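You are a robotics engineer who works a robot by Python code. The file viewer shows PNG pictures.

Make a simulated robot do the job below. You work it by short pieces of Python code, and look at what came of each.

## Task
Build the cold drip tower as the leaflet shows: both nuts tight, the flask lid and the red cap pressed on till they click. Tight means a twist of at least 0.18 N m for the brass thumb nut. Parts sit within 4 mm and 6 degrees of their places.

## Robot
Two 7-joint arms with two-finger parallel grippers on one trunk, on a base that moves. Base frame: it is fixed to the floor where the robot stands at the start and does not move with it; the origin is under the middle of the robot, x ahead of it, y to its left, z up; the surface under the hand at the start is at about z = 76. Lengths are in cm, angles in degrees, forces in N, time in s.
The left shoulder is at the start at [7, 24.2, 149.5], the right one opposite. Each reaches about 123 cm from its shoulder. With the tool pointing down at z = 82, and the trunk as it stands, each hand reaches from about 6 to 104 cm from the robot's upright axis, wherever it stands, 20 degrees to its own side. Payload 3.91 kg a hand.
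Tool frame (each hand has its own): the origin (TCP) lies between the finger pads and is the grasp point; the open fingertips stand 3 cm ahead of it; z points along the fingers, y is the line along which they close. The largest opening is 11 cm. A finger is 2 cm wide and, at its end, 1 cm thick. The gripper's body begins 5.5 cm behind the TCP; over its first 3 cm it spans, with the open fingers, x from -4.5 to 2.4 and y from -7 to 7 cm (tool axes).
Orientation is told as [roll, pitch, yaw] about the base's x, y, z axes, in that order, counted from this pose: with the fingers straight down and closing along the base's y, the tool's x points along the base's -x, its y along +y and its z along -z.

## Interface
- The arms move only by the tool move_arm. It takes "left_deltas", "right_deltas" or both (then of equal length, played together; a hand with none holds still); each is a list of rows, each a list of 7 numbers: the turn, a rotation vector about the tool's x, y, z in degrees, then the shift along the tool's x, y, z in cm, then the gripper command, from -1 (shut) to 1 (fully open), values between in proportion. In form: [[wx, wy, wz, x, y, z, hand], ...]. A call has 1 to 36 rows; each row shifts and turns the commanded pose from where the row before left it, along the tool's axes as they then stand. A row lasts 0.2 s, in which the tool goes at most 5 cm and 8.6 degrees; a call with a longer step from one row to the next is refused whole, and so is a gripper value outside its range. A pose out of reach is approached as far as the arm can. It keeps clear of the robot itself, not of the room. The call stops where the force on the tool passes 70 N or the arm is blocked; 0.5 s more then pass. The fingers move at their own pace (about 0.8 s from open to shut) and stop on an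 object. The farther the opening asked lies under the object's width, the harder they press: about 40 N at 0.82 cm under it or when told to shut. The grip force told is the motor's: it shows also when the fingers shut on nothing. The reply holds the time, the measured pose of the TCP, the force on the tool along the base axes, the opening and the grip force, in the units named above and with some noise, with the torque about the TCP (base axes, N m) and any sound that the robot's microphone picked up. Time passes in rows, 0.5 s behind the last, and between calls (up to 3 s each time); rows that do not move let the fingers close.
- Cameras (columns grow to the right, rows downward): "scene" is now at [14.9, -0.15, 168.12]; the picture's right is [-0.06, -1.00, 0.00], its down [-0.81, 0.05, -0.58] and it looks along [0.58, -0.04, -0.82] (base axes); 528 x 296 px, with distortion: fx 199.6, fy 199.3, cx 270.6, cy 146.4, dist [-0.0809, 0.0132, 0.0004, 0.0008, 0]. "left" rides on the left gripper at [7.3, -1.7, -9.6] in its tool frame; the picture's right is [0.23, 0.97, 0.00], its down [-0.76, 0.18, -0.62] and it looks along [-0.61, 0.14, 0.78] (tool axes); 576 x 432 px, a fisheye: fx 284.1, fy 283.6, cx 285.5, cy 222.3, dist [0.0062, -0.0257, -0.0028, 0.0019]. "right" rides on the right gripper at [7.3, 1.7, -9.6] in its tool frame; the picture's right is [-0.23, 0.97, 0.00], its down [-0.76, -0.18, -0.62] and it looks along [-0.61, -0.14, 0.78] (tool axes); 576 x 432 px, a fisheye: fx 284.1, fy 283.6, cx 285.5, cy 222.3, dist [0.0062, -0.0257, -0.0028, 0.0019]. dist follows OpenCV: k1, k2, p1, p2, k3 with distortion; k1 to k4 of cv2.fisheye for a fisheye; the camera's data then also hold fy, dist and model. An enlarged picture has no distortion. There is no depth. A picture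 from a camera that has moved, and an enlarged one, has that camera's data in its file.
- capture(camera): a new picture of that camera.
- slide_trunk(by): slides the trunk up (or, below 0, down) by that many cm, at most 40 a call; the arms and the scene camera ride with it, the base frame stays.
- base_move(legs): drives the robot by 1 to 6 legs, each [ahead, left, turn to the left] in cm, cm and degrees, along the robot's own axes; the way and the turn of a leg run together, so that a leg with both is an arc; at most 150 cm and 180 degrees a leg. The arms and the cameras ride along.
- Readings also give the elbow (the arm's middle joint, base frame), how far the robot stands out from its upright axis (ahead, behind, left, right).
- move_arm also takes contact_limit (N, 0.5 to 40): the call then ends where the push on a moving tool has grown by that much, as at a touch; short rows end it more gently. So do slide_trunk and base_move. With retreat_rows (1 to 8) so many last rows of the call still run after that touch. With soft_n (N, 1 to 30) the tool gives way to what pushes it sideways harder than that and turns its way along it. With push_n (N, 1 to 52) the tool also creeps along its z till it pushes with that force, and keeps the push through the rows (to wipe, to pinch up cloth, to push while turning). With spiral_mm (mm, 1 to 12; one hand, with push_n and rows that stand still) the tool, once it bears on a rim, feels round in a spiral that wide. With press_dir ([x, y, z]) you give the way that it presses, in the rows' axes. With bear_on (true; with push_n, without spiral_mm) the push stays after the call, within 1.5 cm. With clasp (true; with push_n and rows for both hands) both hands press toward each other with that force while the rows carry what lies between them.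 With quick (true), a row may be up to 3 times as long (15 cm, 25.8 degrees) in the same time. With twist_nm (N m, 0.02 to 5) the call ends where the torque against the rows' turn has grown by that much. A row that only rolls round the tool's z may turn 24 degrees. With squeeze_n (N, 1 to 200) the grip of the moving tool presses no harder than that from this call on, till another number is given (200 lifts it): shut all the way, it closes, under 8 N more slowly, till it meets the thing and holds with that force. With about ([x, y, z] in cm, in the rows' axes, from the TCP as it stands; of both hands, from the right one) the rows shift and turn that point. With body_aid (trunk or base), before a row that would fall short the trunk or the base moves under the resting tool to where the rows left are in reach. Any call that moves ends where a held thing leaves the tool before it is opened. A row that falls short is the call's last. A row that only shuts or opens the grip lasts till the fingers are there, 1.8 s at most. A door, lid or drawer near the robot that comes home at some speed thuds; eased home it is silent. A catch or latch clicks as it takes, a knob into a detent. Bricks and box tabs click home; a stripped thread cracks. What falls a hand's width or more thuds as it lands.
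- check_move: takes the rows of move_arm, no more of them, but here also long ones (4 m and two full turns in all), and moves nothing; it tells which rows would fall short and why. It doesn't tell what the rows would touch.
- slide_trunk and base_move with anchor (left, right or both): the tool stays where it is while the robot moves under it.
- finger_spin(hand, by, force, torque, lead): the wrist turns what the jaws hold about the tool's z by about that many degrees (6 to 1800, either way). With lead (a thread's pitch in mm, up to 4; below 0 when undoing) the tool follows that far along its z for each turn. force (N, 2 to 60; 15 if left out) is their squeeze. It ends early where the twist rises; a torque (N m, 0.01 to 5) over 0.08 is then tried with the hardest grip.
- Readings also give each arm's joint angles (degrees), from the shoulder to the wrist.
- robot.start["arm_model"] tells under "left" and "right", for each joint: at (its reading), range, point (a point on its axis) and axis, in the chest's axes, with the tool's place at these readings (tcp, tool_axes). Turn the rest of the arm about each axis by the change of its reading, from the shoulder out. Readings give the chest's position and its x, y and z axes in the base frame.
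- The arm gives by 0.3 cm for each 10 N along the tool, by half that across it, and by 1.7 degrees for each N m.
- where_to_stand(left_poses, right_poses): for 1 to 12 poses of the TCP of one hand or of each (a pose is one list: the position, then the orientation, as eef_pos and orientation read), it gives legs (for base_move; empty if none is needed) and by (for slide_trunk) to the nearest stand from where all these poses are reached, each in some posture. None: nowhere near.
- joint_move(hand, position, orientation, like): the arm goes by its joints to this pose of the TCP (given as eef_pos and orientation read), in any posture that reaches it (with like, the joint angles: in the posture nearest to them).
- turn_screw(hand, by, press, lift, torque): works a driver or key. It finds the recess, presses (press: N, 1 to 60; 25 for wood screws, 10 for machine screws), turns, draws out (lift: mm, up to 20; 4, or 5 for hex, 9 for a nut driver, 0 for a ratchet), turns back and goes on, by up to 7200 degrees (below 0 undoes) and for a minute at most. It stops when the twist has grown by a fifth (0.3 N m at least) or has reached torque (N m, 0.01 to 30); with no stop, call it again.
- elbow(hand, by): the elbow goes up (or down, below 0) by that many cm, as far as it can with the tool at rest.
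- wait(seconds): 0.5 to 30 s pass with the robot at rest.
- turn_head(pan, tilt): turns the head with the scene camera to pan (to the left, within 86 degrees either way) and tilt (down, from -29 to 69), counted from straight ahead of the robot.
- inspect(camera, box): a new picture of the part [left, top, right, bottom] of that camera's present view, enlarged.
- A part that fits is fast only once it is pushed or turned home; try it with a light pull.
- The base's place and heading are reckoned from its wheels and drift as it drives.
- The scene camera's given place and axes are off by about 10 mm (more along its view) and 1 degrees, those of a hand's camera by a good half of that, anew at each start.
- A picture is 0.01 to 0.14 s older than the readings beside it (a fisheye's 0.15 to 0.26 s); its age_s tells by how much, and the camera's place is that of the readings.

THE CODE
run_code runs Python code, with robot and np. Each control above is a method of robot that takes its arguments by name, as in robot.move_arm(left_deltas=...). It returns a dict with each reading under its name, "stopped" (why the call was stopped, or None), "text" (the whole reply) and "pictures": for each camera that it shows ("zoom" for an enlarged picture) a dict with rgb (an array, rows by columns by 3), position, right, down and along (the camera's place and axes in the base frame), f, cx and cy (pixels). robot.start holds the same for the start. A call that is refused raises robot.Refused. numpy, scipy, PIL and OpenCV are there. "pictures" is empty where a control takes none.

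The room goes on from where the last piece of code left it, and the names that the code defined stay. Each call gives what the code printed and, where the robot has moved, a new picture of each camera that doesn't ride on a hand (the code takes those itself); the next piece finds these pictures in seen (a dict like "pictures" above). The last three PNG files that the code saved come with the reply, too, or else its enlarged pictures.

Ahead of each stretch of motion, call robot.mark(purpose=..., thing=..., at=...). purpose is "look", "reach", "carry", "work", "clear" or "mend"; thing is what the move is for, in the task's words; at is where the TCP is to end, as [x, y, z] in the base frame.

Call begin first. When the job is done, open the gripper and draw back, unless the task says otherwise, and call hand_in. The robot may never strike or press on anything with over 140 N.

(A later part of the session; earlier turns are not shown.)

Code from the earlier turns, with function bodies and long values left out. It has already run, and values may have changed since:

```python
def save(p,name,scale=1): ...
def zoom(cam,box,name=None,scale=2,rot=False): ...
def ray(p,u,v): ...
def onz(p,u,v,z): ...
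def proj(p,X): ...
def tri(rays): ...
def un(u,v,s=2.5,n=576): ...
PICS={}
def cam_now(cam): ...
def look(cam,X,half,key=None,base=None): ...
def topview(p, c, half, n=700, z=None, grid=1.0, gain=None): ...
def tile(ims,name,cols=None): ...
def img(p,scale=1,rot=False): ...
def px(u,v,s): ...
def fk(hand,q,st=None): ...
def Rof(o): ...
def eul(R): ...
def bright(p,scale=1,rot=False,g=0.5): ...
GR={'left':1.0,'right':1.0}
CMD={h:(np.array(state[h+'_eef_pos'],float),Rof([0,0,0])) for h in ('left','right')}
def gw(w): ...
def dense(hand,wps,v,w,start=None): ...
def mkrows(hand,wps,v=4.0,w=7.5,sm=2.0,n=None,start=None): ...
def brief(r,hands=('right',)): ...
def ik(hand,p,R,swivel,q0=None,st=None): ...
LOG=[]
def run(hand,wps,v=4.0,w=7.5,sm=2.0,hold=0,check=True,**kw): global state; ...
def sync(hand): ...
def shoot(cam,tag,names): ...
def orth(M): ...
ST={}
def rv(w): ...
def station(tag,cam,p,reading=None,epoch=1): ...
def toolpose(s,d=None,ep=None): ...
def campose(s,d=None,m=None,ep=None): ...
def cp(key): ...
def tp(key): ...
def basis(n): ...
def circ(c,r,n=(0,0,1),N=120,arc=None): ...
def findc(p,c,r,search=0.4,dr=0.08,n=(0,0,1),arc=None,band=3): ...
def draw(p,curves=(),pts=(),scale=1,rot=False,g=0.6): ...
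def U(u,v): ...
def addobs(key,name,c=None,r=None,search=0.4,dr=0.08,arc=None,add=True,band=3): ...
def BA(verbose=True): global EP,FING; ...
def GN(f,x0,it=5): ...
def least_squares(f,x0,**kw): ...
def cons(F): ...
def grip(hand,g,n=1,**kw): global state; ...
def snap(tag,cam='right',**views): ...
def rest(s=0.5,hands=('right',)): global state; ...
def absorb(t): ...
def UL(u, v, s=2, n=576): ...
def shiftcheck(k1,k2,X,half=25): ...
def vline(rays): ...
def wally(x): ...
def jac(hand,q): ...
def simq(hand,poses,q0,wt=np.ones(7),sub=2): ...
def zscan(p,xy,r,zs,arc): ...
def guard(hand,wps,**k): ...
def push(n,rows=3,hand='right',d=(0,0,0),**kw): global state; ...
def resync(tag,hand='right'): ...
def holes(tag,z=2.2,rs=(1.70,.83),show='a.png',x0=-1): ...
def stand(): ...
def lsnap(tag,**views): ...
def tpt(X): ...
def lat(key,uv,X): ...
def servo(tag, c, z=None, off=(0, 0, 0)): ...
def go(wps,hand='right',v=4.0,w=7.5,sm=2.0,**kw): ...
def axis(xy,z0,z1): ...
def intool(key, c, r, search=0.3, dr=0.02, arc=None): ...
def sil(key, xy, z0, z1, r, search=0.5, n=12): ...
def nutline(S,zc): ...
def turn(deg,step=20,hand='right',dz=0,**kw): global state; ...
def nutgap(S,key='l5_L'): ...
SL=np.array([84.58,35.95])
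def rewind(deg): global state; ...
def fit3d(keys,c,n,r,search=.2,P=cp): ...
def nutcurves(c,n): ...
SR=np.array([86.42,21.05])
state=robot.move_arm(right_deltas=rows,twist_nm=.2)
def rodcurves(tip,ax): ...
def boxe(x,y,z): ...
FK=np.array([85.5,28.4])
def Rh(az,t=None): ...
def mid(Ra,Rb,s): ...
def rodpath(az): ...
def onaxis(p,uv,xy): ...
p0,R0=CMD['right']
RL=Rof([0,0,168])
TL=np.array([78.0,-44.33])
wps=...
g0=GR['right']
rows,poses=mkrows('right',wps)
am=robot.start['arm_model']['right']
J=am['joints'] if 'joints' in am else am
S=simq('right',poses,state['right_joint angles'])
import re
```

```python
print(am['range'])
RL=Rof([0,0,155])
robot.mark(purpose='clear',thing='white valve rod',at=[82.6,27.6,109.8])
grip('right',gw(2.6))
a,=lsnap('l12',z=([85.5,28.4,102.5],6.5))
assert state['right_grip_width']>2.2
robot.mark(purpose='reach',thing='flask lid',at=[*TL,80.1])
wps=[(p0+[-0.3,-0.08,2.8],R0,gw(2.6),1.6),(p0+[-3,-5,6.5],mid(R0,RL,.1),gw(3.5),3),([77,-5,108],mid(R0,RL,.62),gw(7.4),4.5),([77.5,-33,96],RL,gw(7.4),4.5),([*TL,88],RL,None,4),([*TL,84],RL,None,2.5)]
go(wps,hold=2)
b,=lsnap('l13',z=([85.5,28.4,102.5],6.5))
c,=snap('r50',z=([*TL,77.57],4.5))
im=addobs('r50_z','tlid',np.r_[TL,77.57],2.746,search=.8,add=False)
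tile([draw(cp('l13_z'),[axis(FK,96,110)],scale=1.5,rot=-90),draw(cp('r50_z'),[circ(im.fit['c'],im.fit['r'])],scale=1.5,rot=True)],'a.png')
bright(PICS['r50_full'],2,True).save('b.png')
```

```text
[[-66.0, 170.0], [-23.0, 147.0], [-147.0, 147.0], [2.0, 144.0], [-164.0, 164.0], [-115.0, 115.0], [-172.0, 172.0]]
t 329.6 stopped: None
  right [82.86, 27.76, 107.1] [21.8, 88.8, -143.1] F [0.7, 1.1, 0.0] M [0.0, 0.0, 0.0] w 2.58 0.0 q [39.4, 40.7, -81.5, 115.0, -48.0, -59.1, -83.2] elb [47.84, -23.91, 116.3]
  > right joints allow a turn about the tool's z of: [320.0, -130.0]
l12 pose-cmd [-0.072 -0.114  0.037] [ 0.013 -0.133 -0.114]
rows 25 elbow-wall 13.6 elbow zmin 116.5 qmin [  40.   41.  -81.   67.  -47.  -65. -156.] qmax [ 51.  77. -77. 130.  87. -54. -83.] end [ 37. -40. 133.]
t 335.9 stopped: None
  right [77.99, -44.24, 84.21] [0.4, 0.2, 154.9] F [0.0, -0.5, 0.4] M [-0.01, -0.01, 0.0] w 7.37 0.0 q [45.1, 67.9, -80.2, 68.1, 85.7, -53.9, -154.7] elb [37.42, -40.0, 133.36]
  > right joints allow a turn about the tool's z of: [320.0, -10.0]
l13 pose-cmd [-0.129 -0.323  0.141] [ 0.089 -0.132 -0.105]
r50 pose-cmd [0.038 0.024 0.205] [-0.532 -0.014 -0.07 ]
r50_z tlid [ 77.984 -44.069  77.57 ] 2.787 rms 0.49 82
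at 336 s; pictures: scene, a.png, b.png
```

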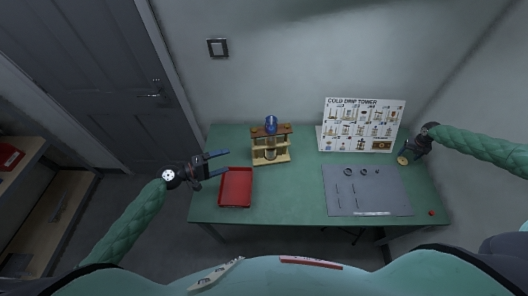

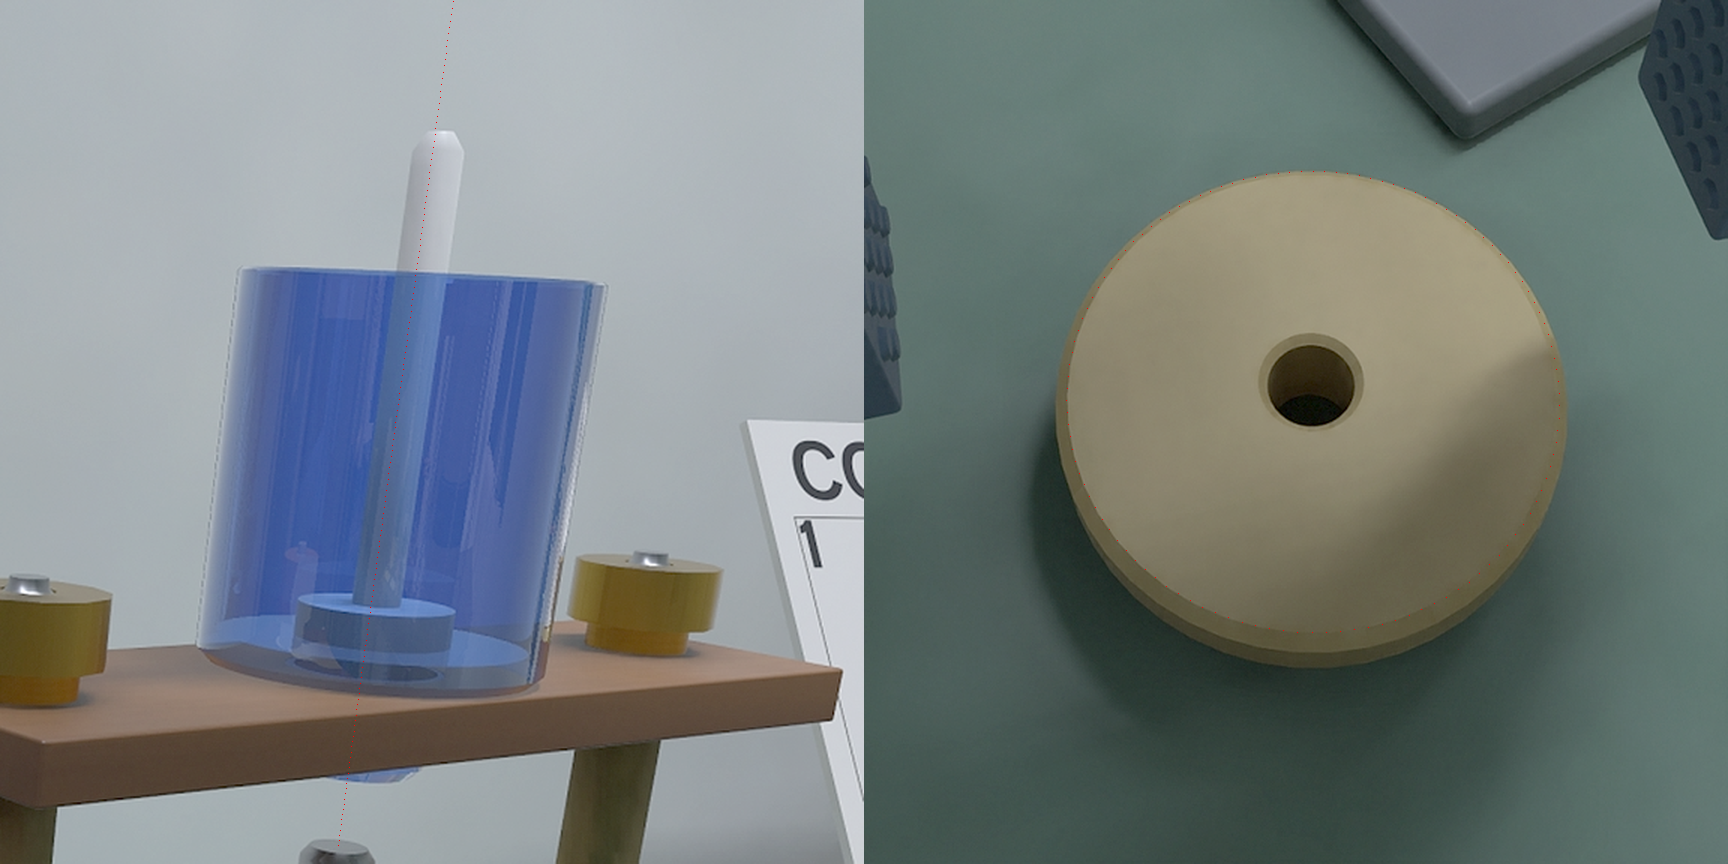

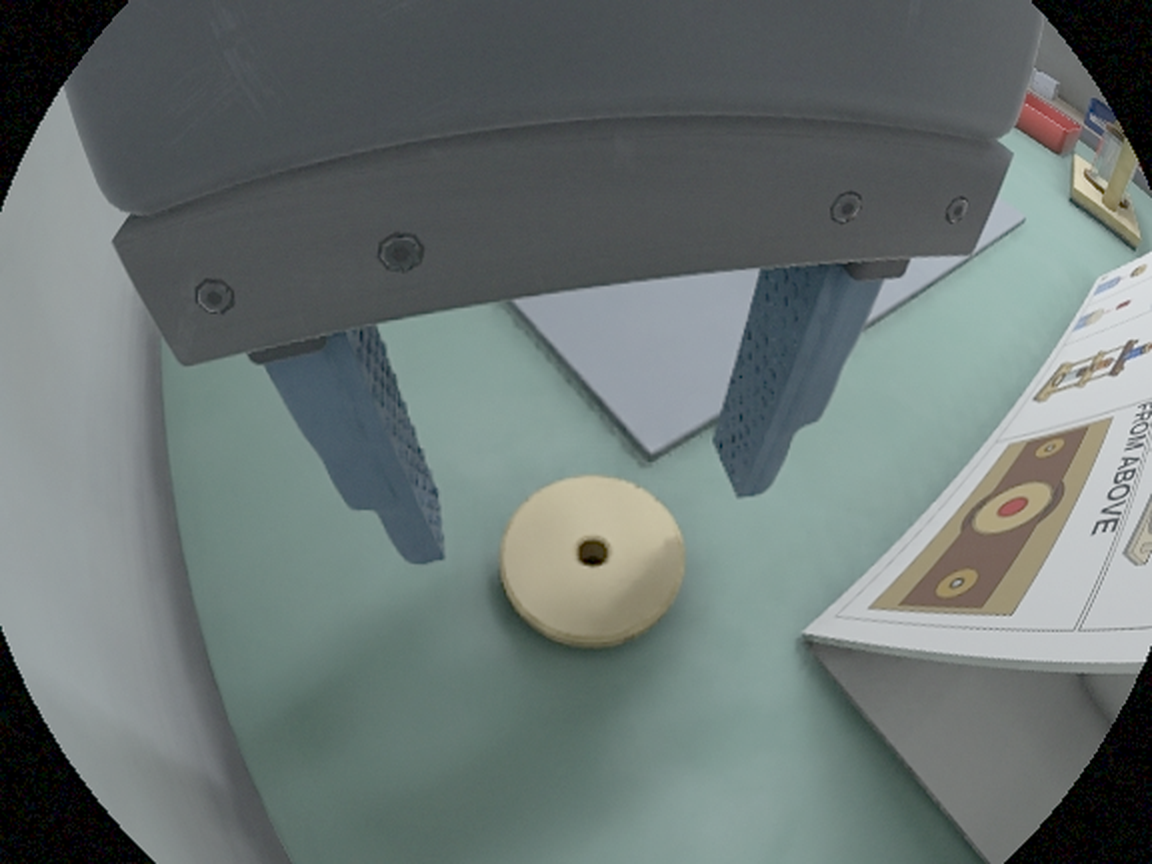

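```python
p=cp('r50_z')
fh=findc(p,im.fit['c'],.59,search=.15,dr=.05);print('chamfer ring',fh['c'],fh['r'],fh['rms'],fh['n'])
fo=findc(p,im.fit['c']-[0,0,.15],2.9,search=.06,dr=.04);print('outer',fo['c'],fo['r'],fo['rms'],fo['n'])
ft=findc(p,fh['c'],2.75,search=.02,dr=.03);print('top',ft['c'],ft['r'],ft['rms'],ft['n'])
c=fh['c']
print([k for k in PICS if 'lid' in k or 'cap' in k])
tile([draw(p,[circ(c,ft['r']),circ(c-[0,0,.15],fo['r']),circ(c-[0,0,.8],fo['r'])],scale=2.5,rot=True)],'a.png')
print(p['position'])
```

```text
chamfer ring [ 77.972 -44.073  77.57 ] 0.5690001637760267 0.39837799309885563 72
outer [ 77.997 -44.102  77.42 ] 2.910721698625908 0.16188792180825692 118
top [ 77.981 -44.072  77.57 ] 2.7850629937213074 0.4569824237788163 82
['r0_tlid', 'r2_tlid', 's1_tlid', 'r7_blid', 'r8_blid', 'r9_blid', 'r10_blid', 'r11_blid', 'r20_cap', 'r20_tlid', 'r21_cap', 'r28_tlid']
[ 83.708 -48.892  93.724]
at 336 s; pictures: a.png
```

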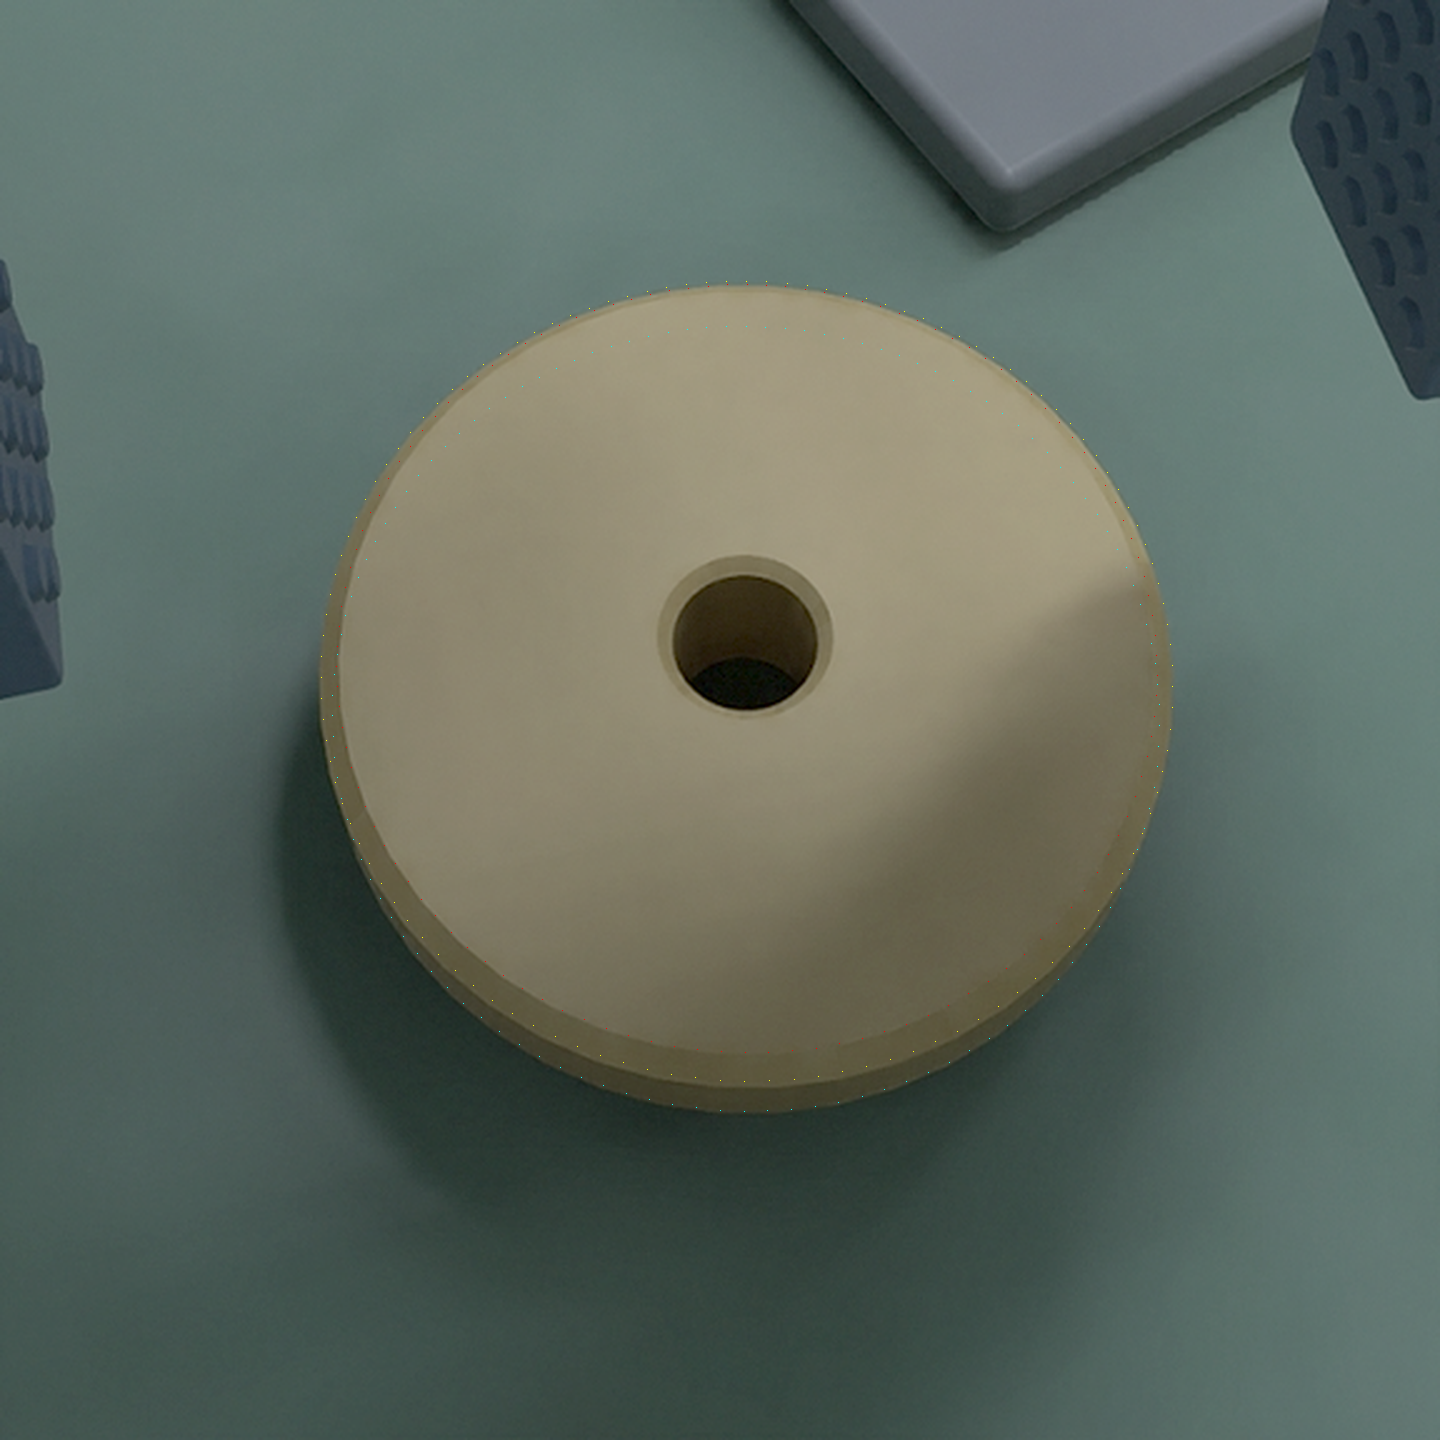

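```python
xy=servo('r50',[78.0,-44.1])
go([([*xy,79.98],RL,gw(6.7),1.6)],sm=2,hold=1)
grip('right',-1,squeeze_n=40)
rest()
c,=snap('r51',z=([78,-44.1,77.57],4.5))
f=intool('r51_z',[0,0,2.55],2.91,search=.4,dr=.05)
f2=intool('r51_z',[0,0,2.4],.57,search=.4,dr=.03)
tile([draw(tp('r51_z'),[circ(f['c'],f['r']),circ(f2['c'],f2['r'])],scale=2,rot=True)],'a.png')
```

```text
rows 5 elbow-wall 17.1 elbow zmin 130.3 qmin [  43.   64.  -81.   63.   86.  -54. -157.] qmax [  45.   67.  -80.   67.   87.  -52. -155.] end [ 38. -39. 130.]
t 337.5 stopped: None
  right [77.97, -44.32, 79.98] [0.2, 0.1, 154.8] F [-0.6, 0.0, -0.4] M [-0.01, 0.0, 0.0] w 6.71 0.0 q [44.1, 64.6, -81.7, 63.2, 87.3, -51.3, -156.9] elb [38.61, -38.43, 130.9]
  > right joints allow a turn about the tool's z of: [330.0, -10.0]
t 338.6 stopped: None
  right [77.98, -44.29, 80.0] [0.1, 0.1, 154.9] F [0.7, 0.7, -0.2] M [0.02, 0.01, 0.0] w 5.62 39.8 q [44.0, 64.7, -81.6, 63.3, 87.4, -51.2, -157.0] elb [38.55, -38.8, 131.09]
  > right joints allow a turn about the tool's z of: [330.0, -10.0]
t 339.1 stopped: None
  right [77.97, -44.3, 80.01] [0.1, 0.1, 154.9] F [-0.1, 0.0, 0.6] M [0.0, 0.01, 0.02] w 5.62 39.6 q [44.0, 64.7, -81.6, 63.3, 87.4, -51.2, -157.0] elb [38.55, -38.8, 131.09]
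r51 pose-cmd [ 0.041 -0.167  0.055] [-0.167 -0.089 -0.073]
r51_z at z [ 0.036 -0.005  2.55 ] 2.899 by size [ 0.01  -0.012  2.596] 0.25 105
r51_z at z [ 0.008 -0.016  2.4  ] 0.575 by size [ 0.071 -0.     2.295] 0.42 82
at 339 s; pictures: scene, a.png
```

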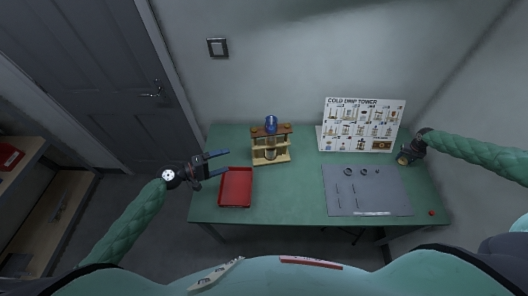

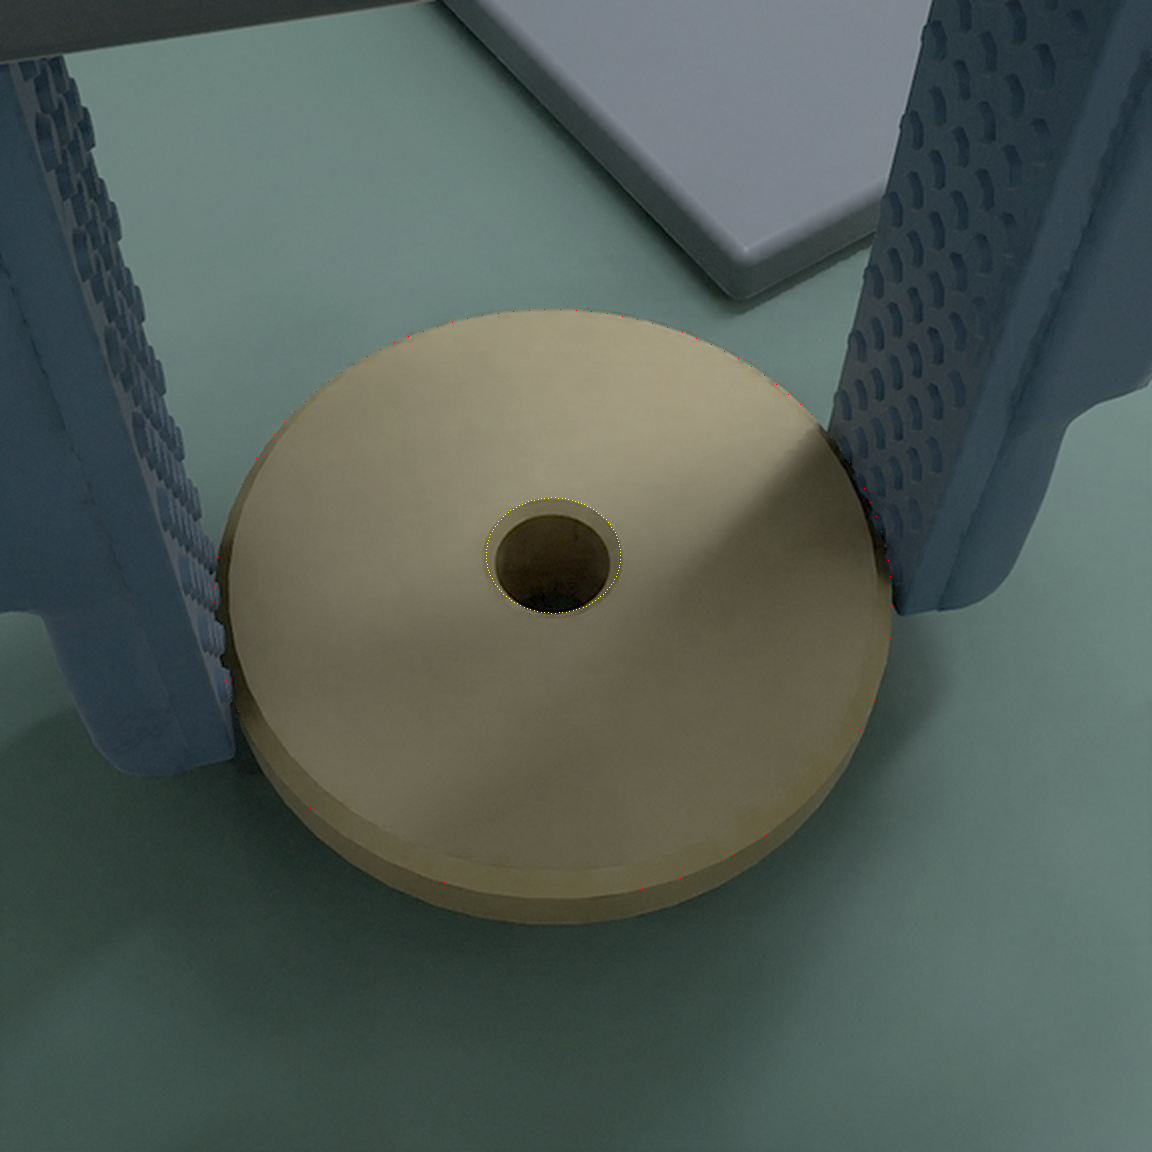

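```python
robot.mark(purpose='carry',thing='flask lid',at=[85.5,28.4,108.9])
RF=Rof([0,0,60])
p0=CMD['right'][0]
go([(p0+[0,0.3,5],RL,None,2.5),([78.5,-33,96],mid(RL,RF,.12),None,4.5),([82,3,113],mid(RL,RF,.72),None,4.5),([85.2,24,115],RF,None,4.5),([85.5,28.4,114.6],RF,None,2.5),([85.5,28.4,113.1],RF,None,1.2)],hold=2)
a,=lsnap('l14',z=([85.5,28.4,107],5.5))
b,c,d=snap('r52',z=([85.5,28.4,107.5],5.5),L=([*SL,100.9],2.5),R=([*SR,100.9],2.5))
tile([draw(cp('l14_z'),[axis(FK,100,113)],scale=1.5,rot=-90),draw(cp('r52_z'),[circ([*FK,105.7],2.85)],scale=1.5,rot=True)],'a.png')
f=intool('r52_z',[0,0,2.55],2.91,search=.4,dr=.05)
f2=intool('r52_z',[0,0,2.4],.57,search=.4,dr=.03)
```

```text
rows 25 elbow-wall 14.5 elbow zmin 129.0 qmin [  44.   31.  -82.   64.   69.  -97. -157.] qmax [ 64.  74. -74. 112.  87. -52.   8.] end [ 63. -17. 129.]
t 345.3 stopped: None
  right [85.57, 28.45, 112.67] [-0.2, 0.5, 60.4] F [0.5, -0.5, -1.1] M [0.02, 0.01, -0.04] w 5.62 40.0 q [63.1, 31.4, -74.9, 104.3, 67.4, -96.0, 8.1] elb [63.05, -16.54, 128.71]
  > right joints allow a turn about the tool's z of: [170.0, -180.0]
l14 pose-cmd [-0.064 -0.156  0.006] [-0.145 -0.021 -0.157]
r52 pose-cmd [ 0.069  0.085 -0.43 ] [-0.55   0.073  0.372]
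r52_z at z [ 0.033 -0.004  2.55 ] 2.9 by size [ 0.009 -0.01   2.59 ] 0.28 107
r52_z at z [0.02  0.039 2.4  ] 0.558 by size [-0.128  0.001  2.647] 0.41 73
at 345 s; pictures: scene, a.png
```

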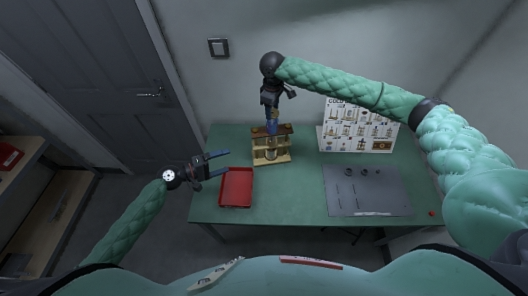

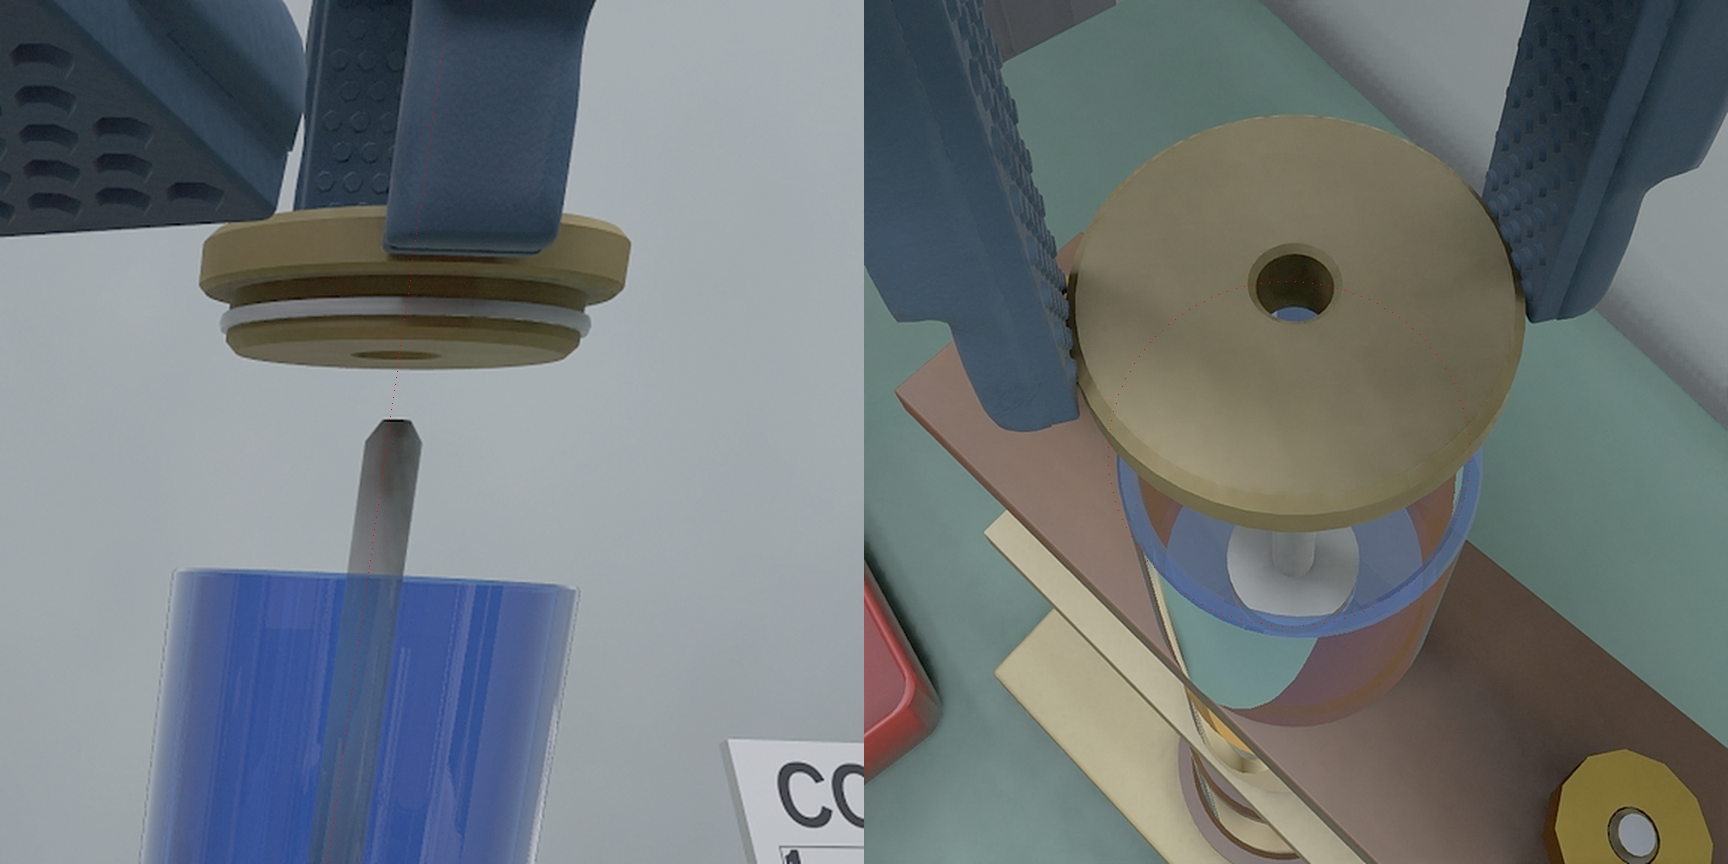

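```python
pl=cp('l14_z')
print('lid',sil('l14_z',FK,109.5,109.9,2.9),'flask',sil('l14_z',FK,103,105.3,2.84),'rod',sil('l14_z',FK,106.3,107.3,.38))
for n,uv in dict(rodtop=(398,421),lidhole=(396,355),rimL=(175,570),rimR=(578,588),flL=(200,283),flR=(627,286),flLt=(204,240),flRt=(631,238)).items(): print(n,onaxis(pl,UL(*uv,1.5),FK))
p=cp('r52_z');P,R=toolpose(ST['r52']);print('lid c',P+R@[0.01,-.01,3.5],'cam',p['position'])
a_,b_=basis((0,0,1));v=p['position'][:2]-FK;az=np.degrees(np.arctan2(v@b_[:2],v@a_[:2]))
f=findc(p,[85.6,28.2,105.7],2.85,search=.25,dr=.04,arc=(az-78,az+78));print(f['c'],f['r'],f['rms'],f['n'])
imR=addobs('r52_R','studR',np.r_[SR,100.96],.3,search=.5,dr=.02,add=False);print(SR)
tile([draw(p,[circ(f['c'],f['r'])],scale=1.5,rot=True),imR],'a.png')
```

```text
lid (np.float64(0.04000000000000048), np.float64(2.9049999999999985), array([0.673, 0.74 ])) flask (np.float64(-0.06499999999999961), np.float64(2.809999999999999), array([0.673, 0.74 ])) rod (np.float64(-0.08999999999999964), np.float64(0.3950000000000001), array([0.673, 0.74 ]))
rodtop [ 85.426  28.32  107.792]
lidhole [ 85.532  28.436 108.683]
rimL [ 87.223  30.604 105.579]
rimR [ 83.381  26.404 105.596]
flL [ 87.292  30.71  109.579]
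flR [ 83.396  26.416 109.618]
flLt [ 87.301  30.722 110.155]
flRt [ 83.437  26.449 110.233]
lid c [ 85.568  28.437 109.17 ] cam [ 80.47   23.294 122.202]
[ 85.53   28.193 105.7  ] 2.8743616615737406 0.19918712660437746 112
r52_R studR [ 86.444  20.909 100.96 ] 0.301 rms 0.27 110
[86.42 21.05]
at 345 s; pictures: a.png
```

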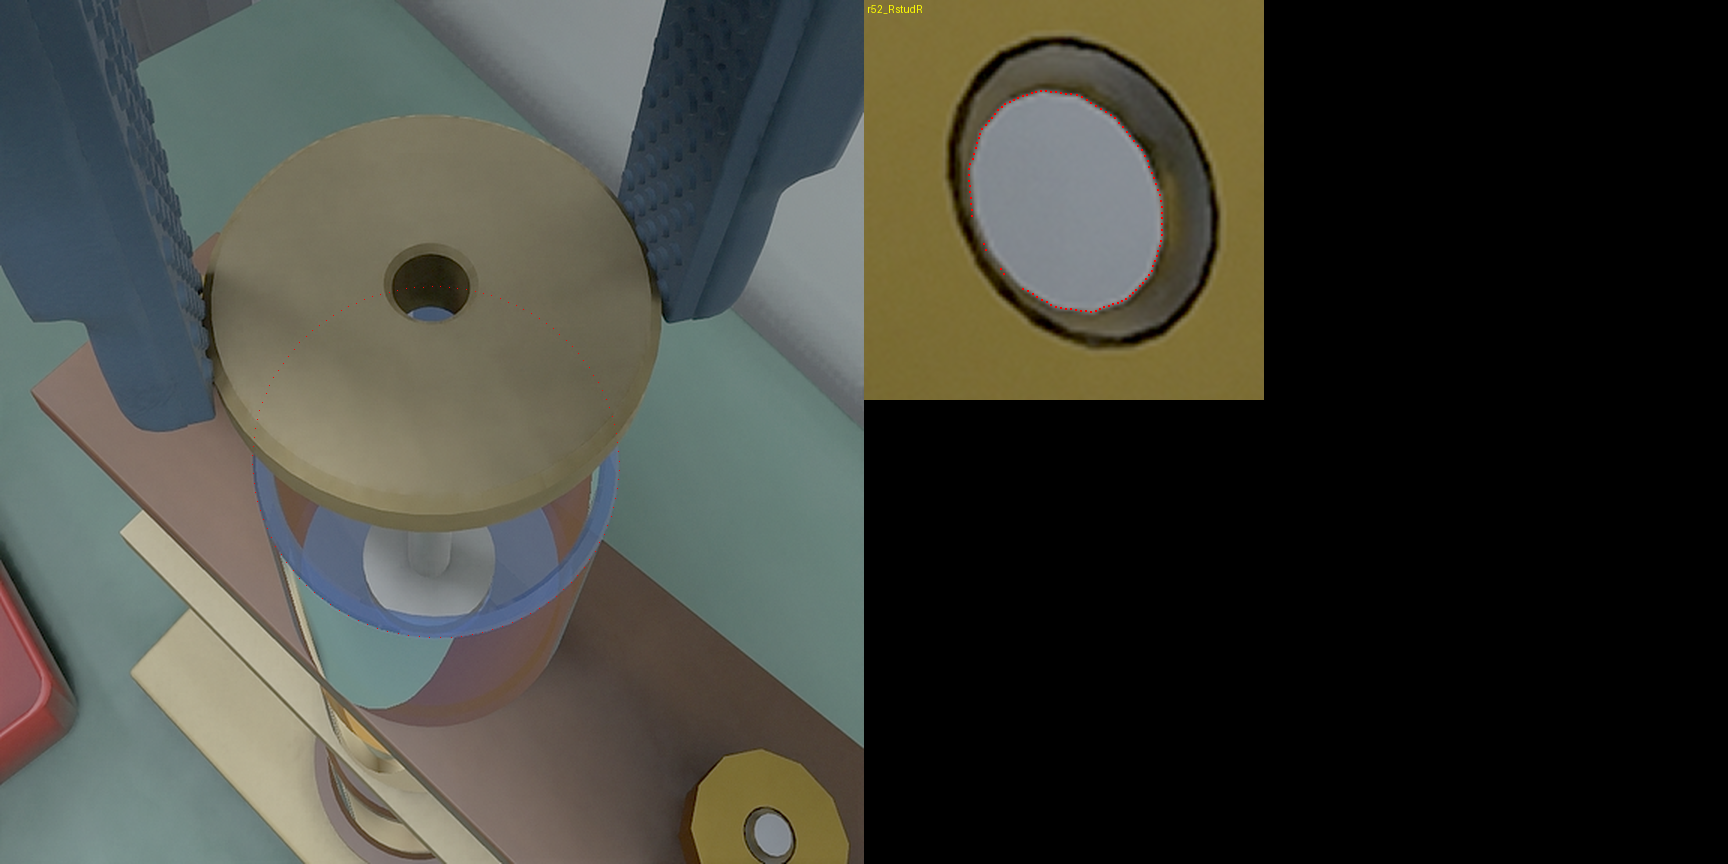

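```python
p0,R0=CMD['right']
go([(p0+[0.02,-0.06,-0.7],R0,None,.35),(p0+[0.02,-0.06,-2.6],R0,None,.45)],hold=2,sm=.01,contact_limit=3.5)
def lidcheck(tl_,tr_):
    a,=lsnap(tl_,z=([85.5,28.4,105.5],4.5))
    b,=snap(tr_,z=([85.5,28.4,106],4.5))
    P,R=toolpose(ST[tr_]);zt=P[2]-2.42
    print('lid',sil(tl_+'_z',FK,zt-.7,zt-.3,2.9)[:2],'flask',sil(tl_+'_z',FK,103,104.8,2.84)[:2],'rod',sil(tl_+'_z',FK,103,104.7,.38)[:2])
    p=cp(tr_+'_z');print('lid c',P+R@[0.01,-.01,3.5])
    try:
        f=findc(p,[85.55,28.3,105.65],2.86,search=.25,dr=.03,arc=(az-55,az+55));print('rim',f['c'],f['r'],f['rms'],f['n']);cv=[circ(f['c'],f['r'])]
    except Exception as e: cv=[]
    tile([draw(cp(tl_+'_z'),[axis(FK,100,113)],scale=1.5,rot=-90),draw(p,cv,scale=1.5,rot=True)],'a.png')
lidcheck('l15','r53')
```

```text
rows 7 elbow-wall 43.1 elbow zmin 127.5 qmin [ 62.  31. -76. 103.  67. -96.   8.] qmax [ 63.  31. -75. 104.  68. -94.   8.] end [ 62. -17. 128.]
t 347.3 stopped: None
  right [85.59, 28.34, 110.04] [-0.2, 0.5, 60.4] F [-0.1, 0.5, -1.1] M [0.0, 0.01, 0.01] w 5.62 39.5 q [61.6, 31.3, -75.6, 103.2, 65.9, -94.4, 7.4] elb [62.6, -16.58, 127.26]
  > right joints allow a turn about the tool's z of: [180.0, -180.0]
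l15 pose-cmd [-0.064 -0.151  0.006] [-0.144 -0.022 -0.157]
r53 pose-cmd [ 0.071  0.013 -0.41 ] [-0.608  0.07   0.404]
lid (np.float64(-0.11499999999999966), np.float64(2.8949999999999987)) flask (np.float64(-0.00499999999999956), np.float64(2.859999999999998)) rod (np.float64(-0.09499999999999964), np.float64(0.3950000000000001))
lid c [ 85.591  28.302 106.59 ]
rim [ 85.545  28.368 105.65 ] 2.8886849675654678 0.1655207002403181 114
at 347 s; pictures: scene, a.png
```

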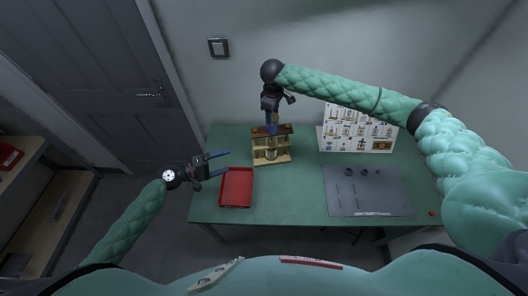

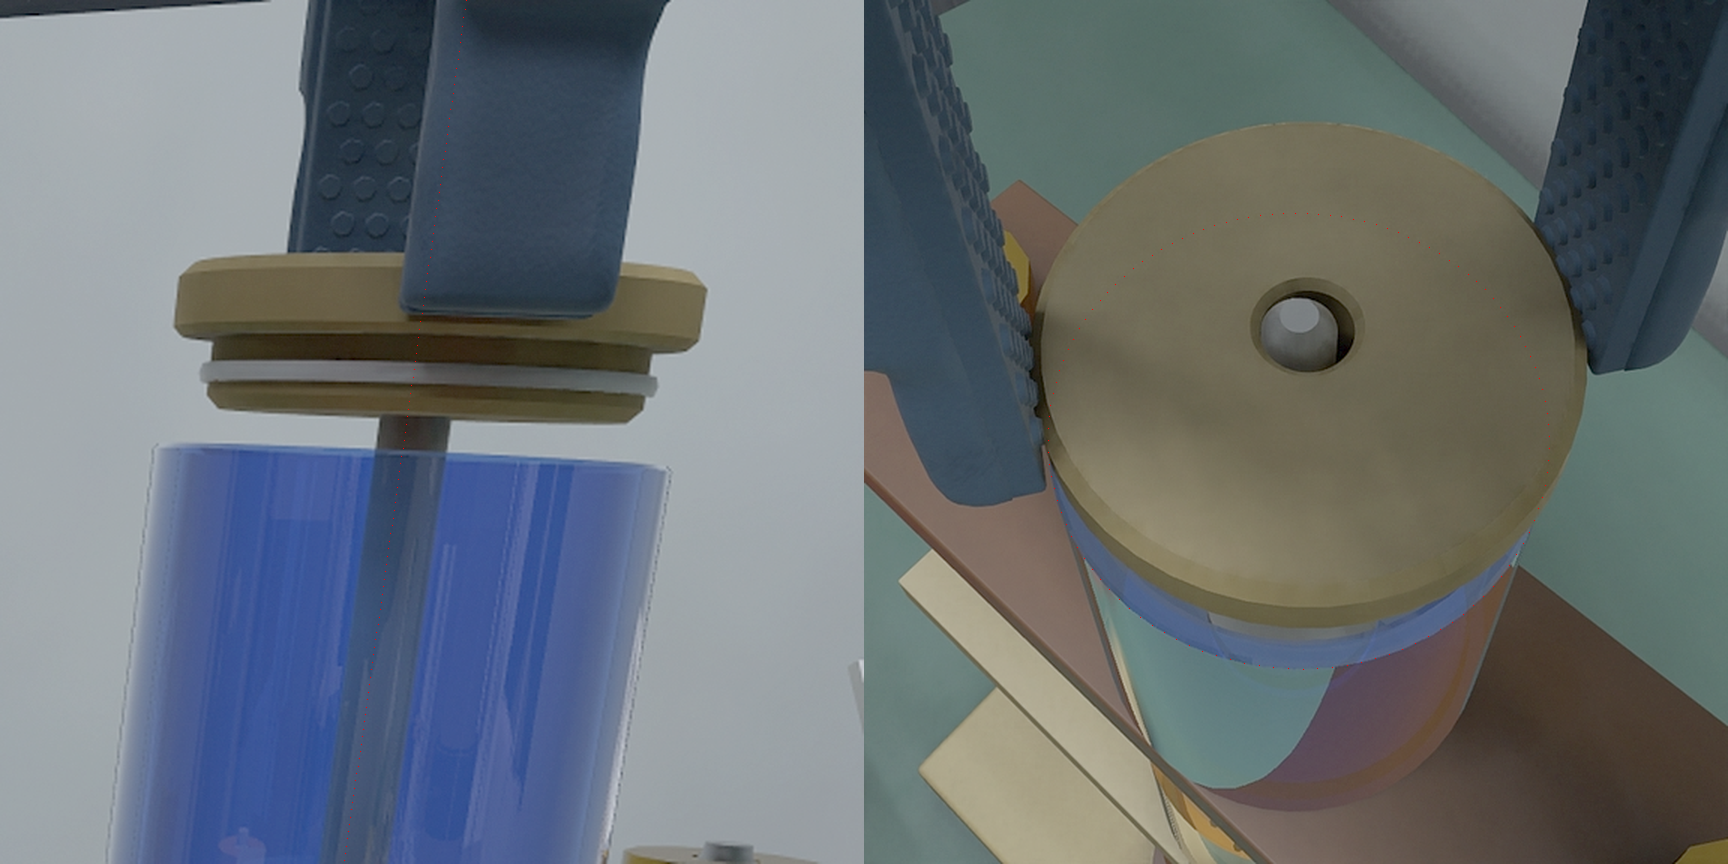

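```python
p0,R0=CMD['right']
go([(p0+[-0.02,0.03,-0.4],R0,None,.2),(p0+[-0.02,0.03,-1.3],R0,None,.15)],sm=.01,contact_limit=4)
rest()
lidcheck('l16','r54')
```

```text
rows 9 elbow-wall 43.2 elbow zmin 126.9 qmin [ 61.  31. -76. 102.  66. -94.   7.] qmax [ 61.  31. -75. 103.  66. -94.   8.] end [ 62. -16. 127.]
t 349.9 stopped: stopped in row 9 (right hand): the force on the tool changed by as much as was asked; the commanded pose now lies on the row's line, as far along as the tool got
  right [85.54, 28.45, 108.9] [-0.3, 0.5, 60.1] F [-0.3, 0.3, -0.3] M [-0.01, -0.01, 0.0] w 5.62 39.4 q [61.0, 31.2, -75.9, 102.7, 65.2, -93.8, 7.4] elb [62.48, -16.26, 127.19]
  > right joints allow a turn about the tool's z of: [180.0, -180.0]
  > stopped in row 9 (right hand): the force on the tool changed by as much as was asked; the commanded pose now lies on the row's line, as far along as the tool got
t 350.4 stopped: None
  right [85.53, 28.44, 108.91] [-0.3, 0.5, 60.1] F [-0.2, -0.8, -0.1] M [0.01, 0.03, 0.03] w 5.62 40.0 q [61.0, 31.2, -75.9, 102.7, 65.2, -93.8, 7.4] elb [62.64, -16.61, 127.01]
l16 pose-cmd [-0.069 -0.151  0.005] [-0.142 -0.021 -0.158]
r54 pose-cmd [ 0.036 -0.038  0.072] [ 0.003  0.075 -0.018]
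lid (np.float64(-0.12999999999999967), np.float64(2.8999999999999986)) flask (np.float64(-0.03999999999999959), np.float64(2.854999999999998)) rod (np.float64(-0.13499999999999968), np.float64(0.3950000000000001))
lid c [ 85.576  28.363 105.472]
rim [ 85.66   28.469 105.65 ] 2.9695754613379757 0.25832565600366286 110
at 350 s; pictures: scene, a.png
```

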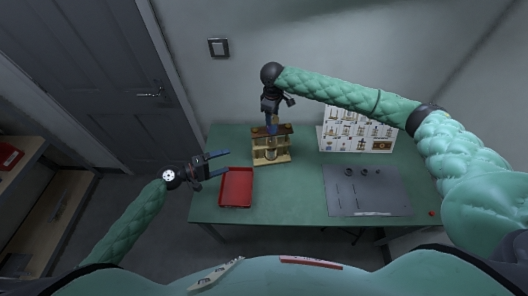

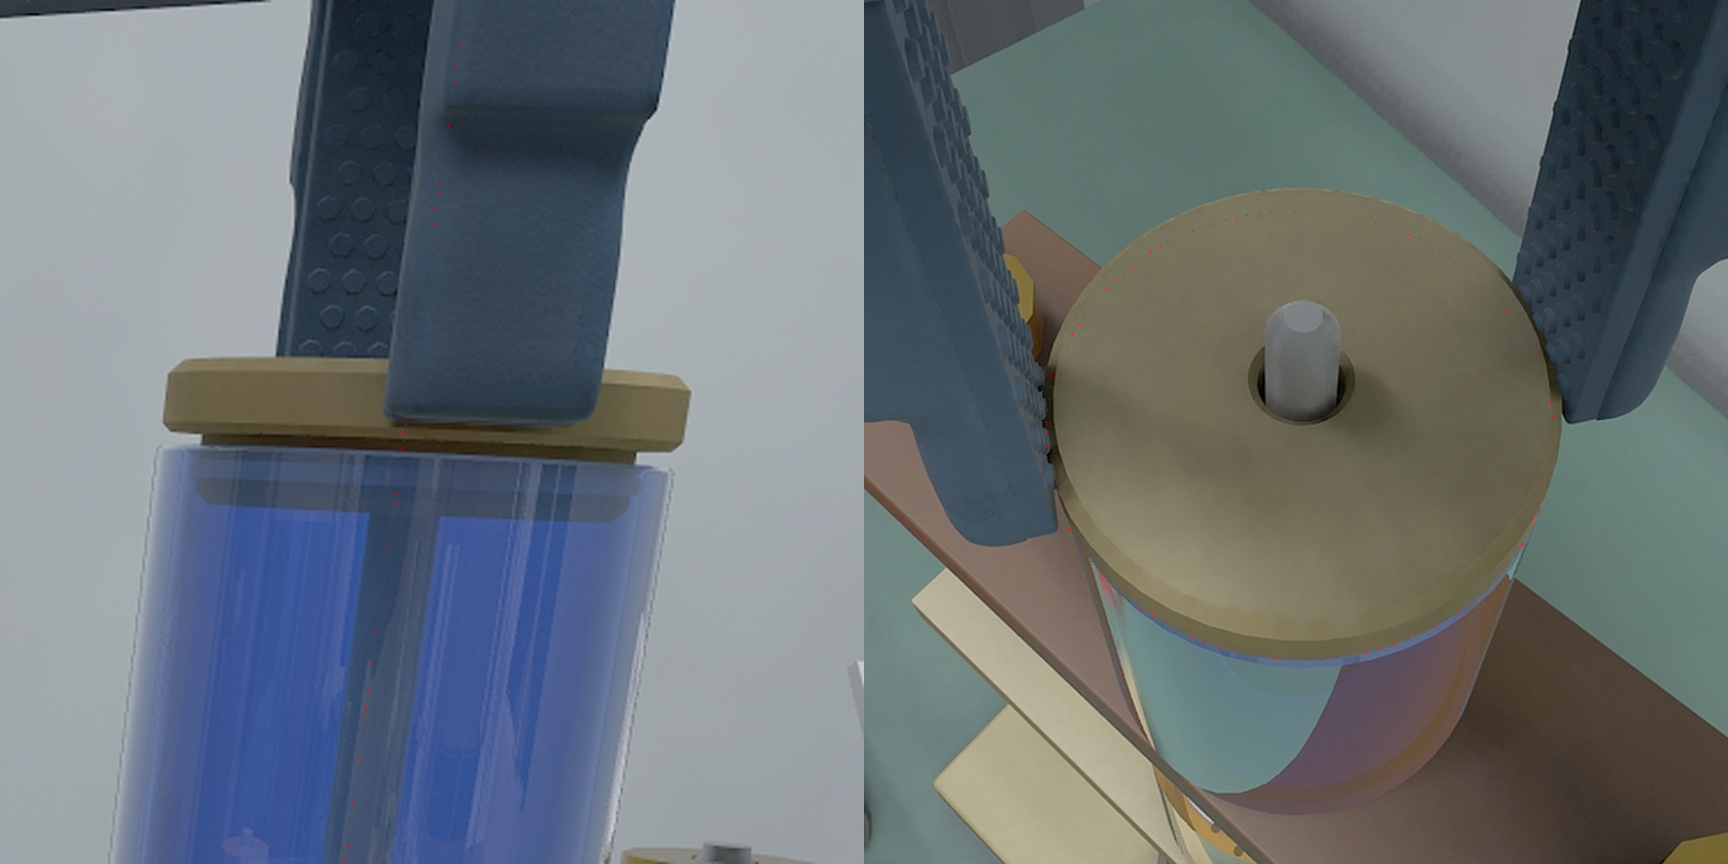

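```python
robot.mark(purpose='work',thing='flask lid',at=[85.55,28.42,108.7])
r=push(25,rows=6)
print(r['text'])
lidcheck('l17','r55')
```

```text
t 351.8 stopped: None
  right [85.57, 28.42, 108.83] [-0.2, 0.2, 60.0] F [0.1, -1.0, 22.8] M [-0.01, 0.13, -0.09] w 5.62 39.9 q [60.7, 31.1, -75.8, 102.2, 64.9, -93.4, 7.1] elb [62.32, -16.29, 126.88]
  > right joints allow a turn about the tool's z of: [180.0, -180.0]
  > heard: snap
time: 351.8
left_eef_pos: [67.57, 49.1, 102.16]
left_orientation: [-78.2, 0.1, 24.8]
left_contact_force: [0.3, 0.4, -0.5]
left_mean force: [-0.08, 0.07, 0.09]
left_moment: [-0.01, 0.0, -0.01]
left_grip_width: 11.04
left_finger_force: 0.2
left_joint angles: [-11.1, 38.6, -17.6, 119.5, 97.3, -37.2, 21.6]
left_elbow: [15.62, 90.15, 106.86]
right_eef_pos: [85.57, 28.42, 108.83]
right_orientation: [-0.2, 0.2, 60.0]
right_contact_force: [0.1, -1.0, 22.8]
right_mean force: [-0.97, -1.51, 17.48]
right_moment: [-0.01, 0.13, -0.09]
right_grip_width: 5.62
right_finger_force: 39.9
right_joint angles: [60.7, 31.1, -75.8, 102.2, 64.9, -93.4, 7.1]
right_elbow: [62.32, -16.29, 126.88]
right joints allow a turn about the tool's z of: [180.0, -180.0]
trunk travel left (down, up): [-94.1, -0.1]
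robot x, y, heading: [13.27, 32.89, -0.5]
stands out: [78.6, 27.0, 67.0, 57.5]
chest position: [13.82, 33.0, 149.59]
chest axes: [[1.0, -0.0023, -0.005], [0.0022, 1.0, -0.0013], [0.005, 0.0012, 1.0]]
head pan, tilt: [-3.6, 54.1]
heard: snap
l17 pose-cmd [-0.093 -0.146 -0.008] [-0.126 -0.076 -0.153]
r55 pose-cmd [ 0.054  0.023 -0.088] [-0.066  0.018  0.05 ]
lid (np.float64(-0.12499999999999967), np.float64(2.8949999999999987)) flask (np.float64(-0.06999999999999962), np.float64(2.854999999999998)) rod (np.float64(-0.1599999999999997), np.float64(0.3950000000000001))
lid c [ 85.632  28.408 105.243]
rim [ 85.655  28.434 105.65 ] 2.922682083894825 0.20740829301024216 93
at 352 s; pictures: scene, a.png
```

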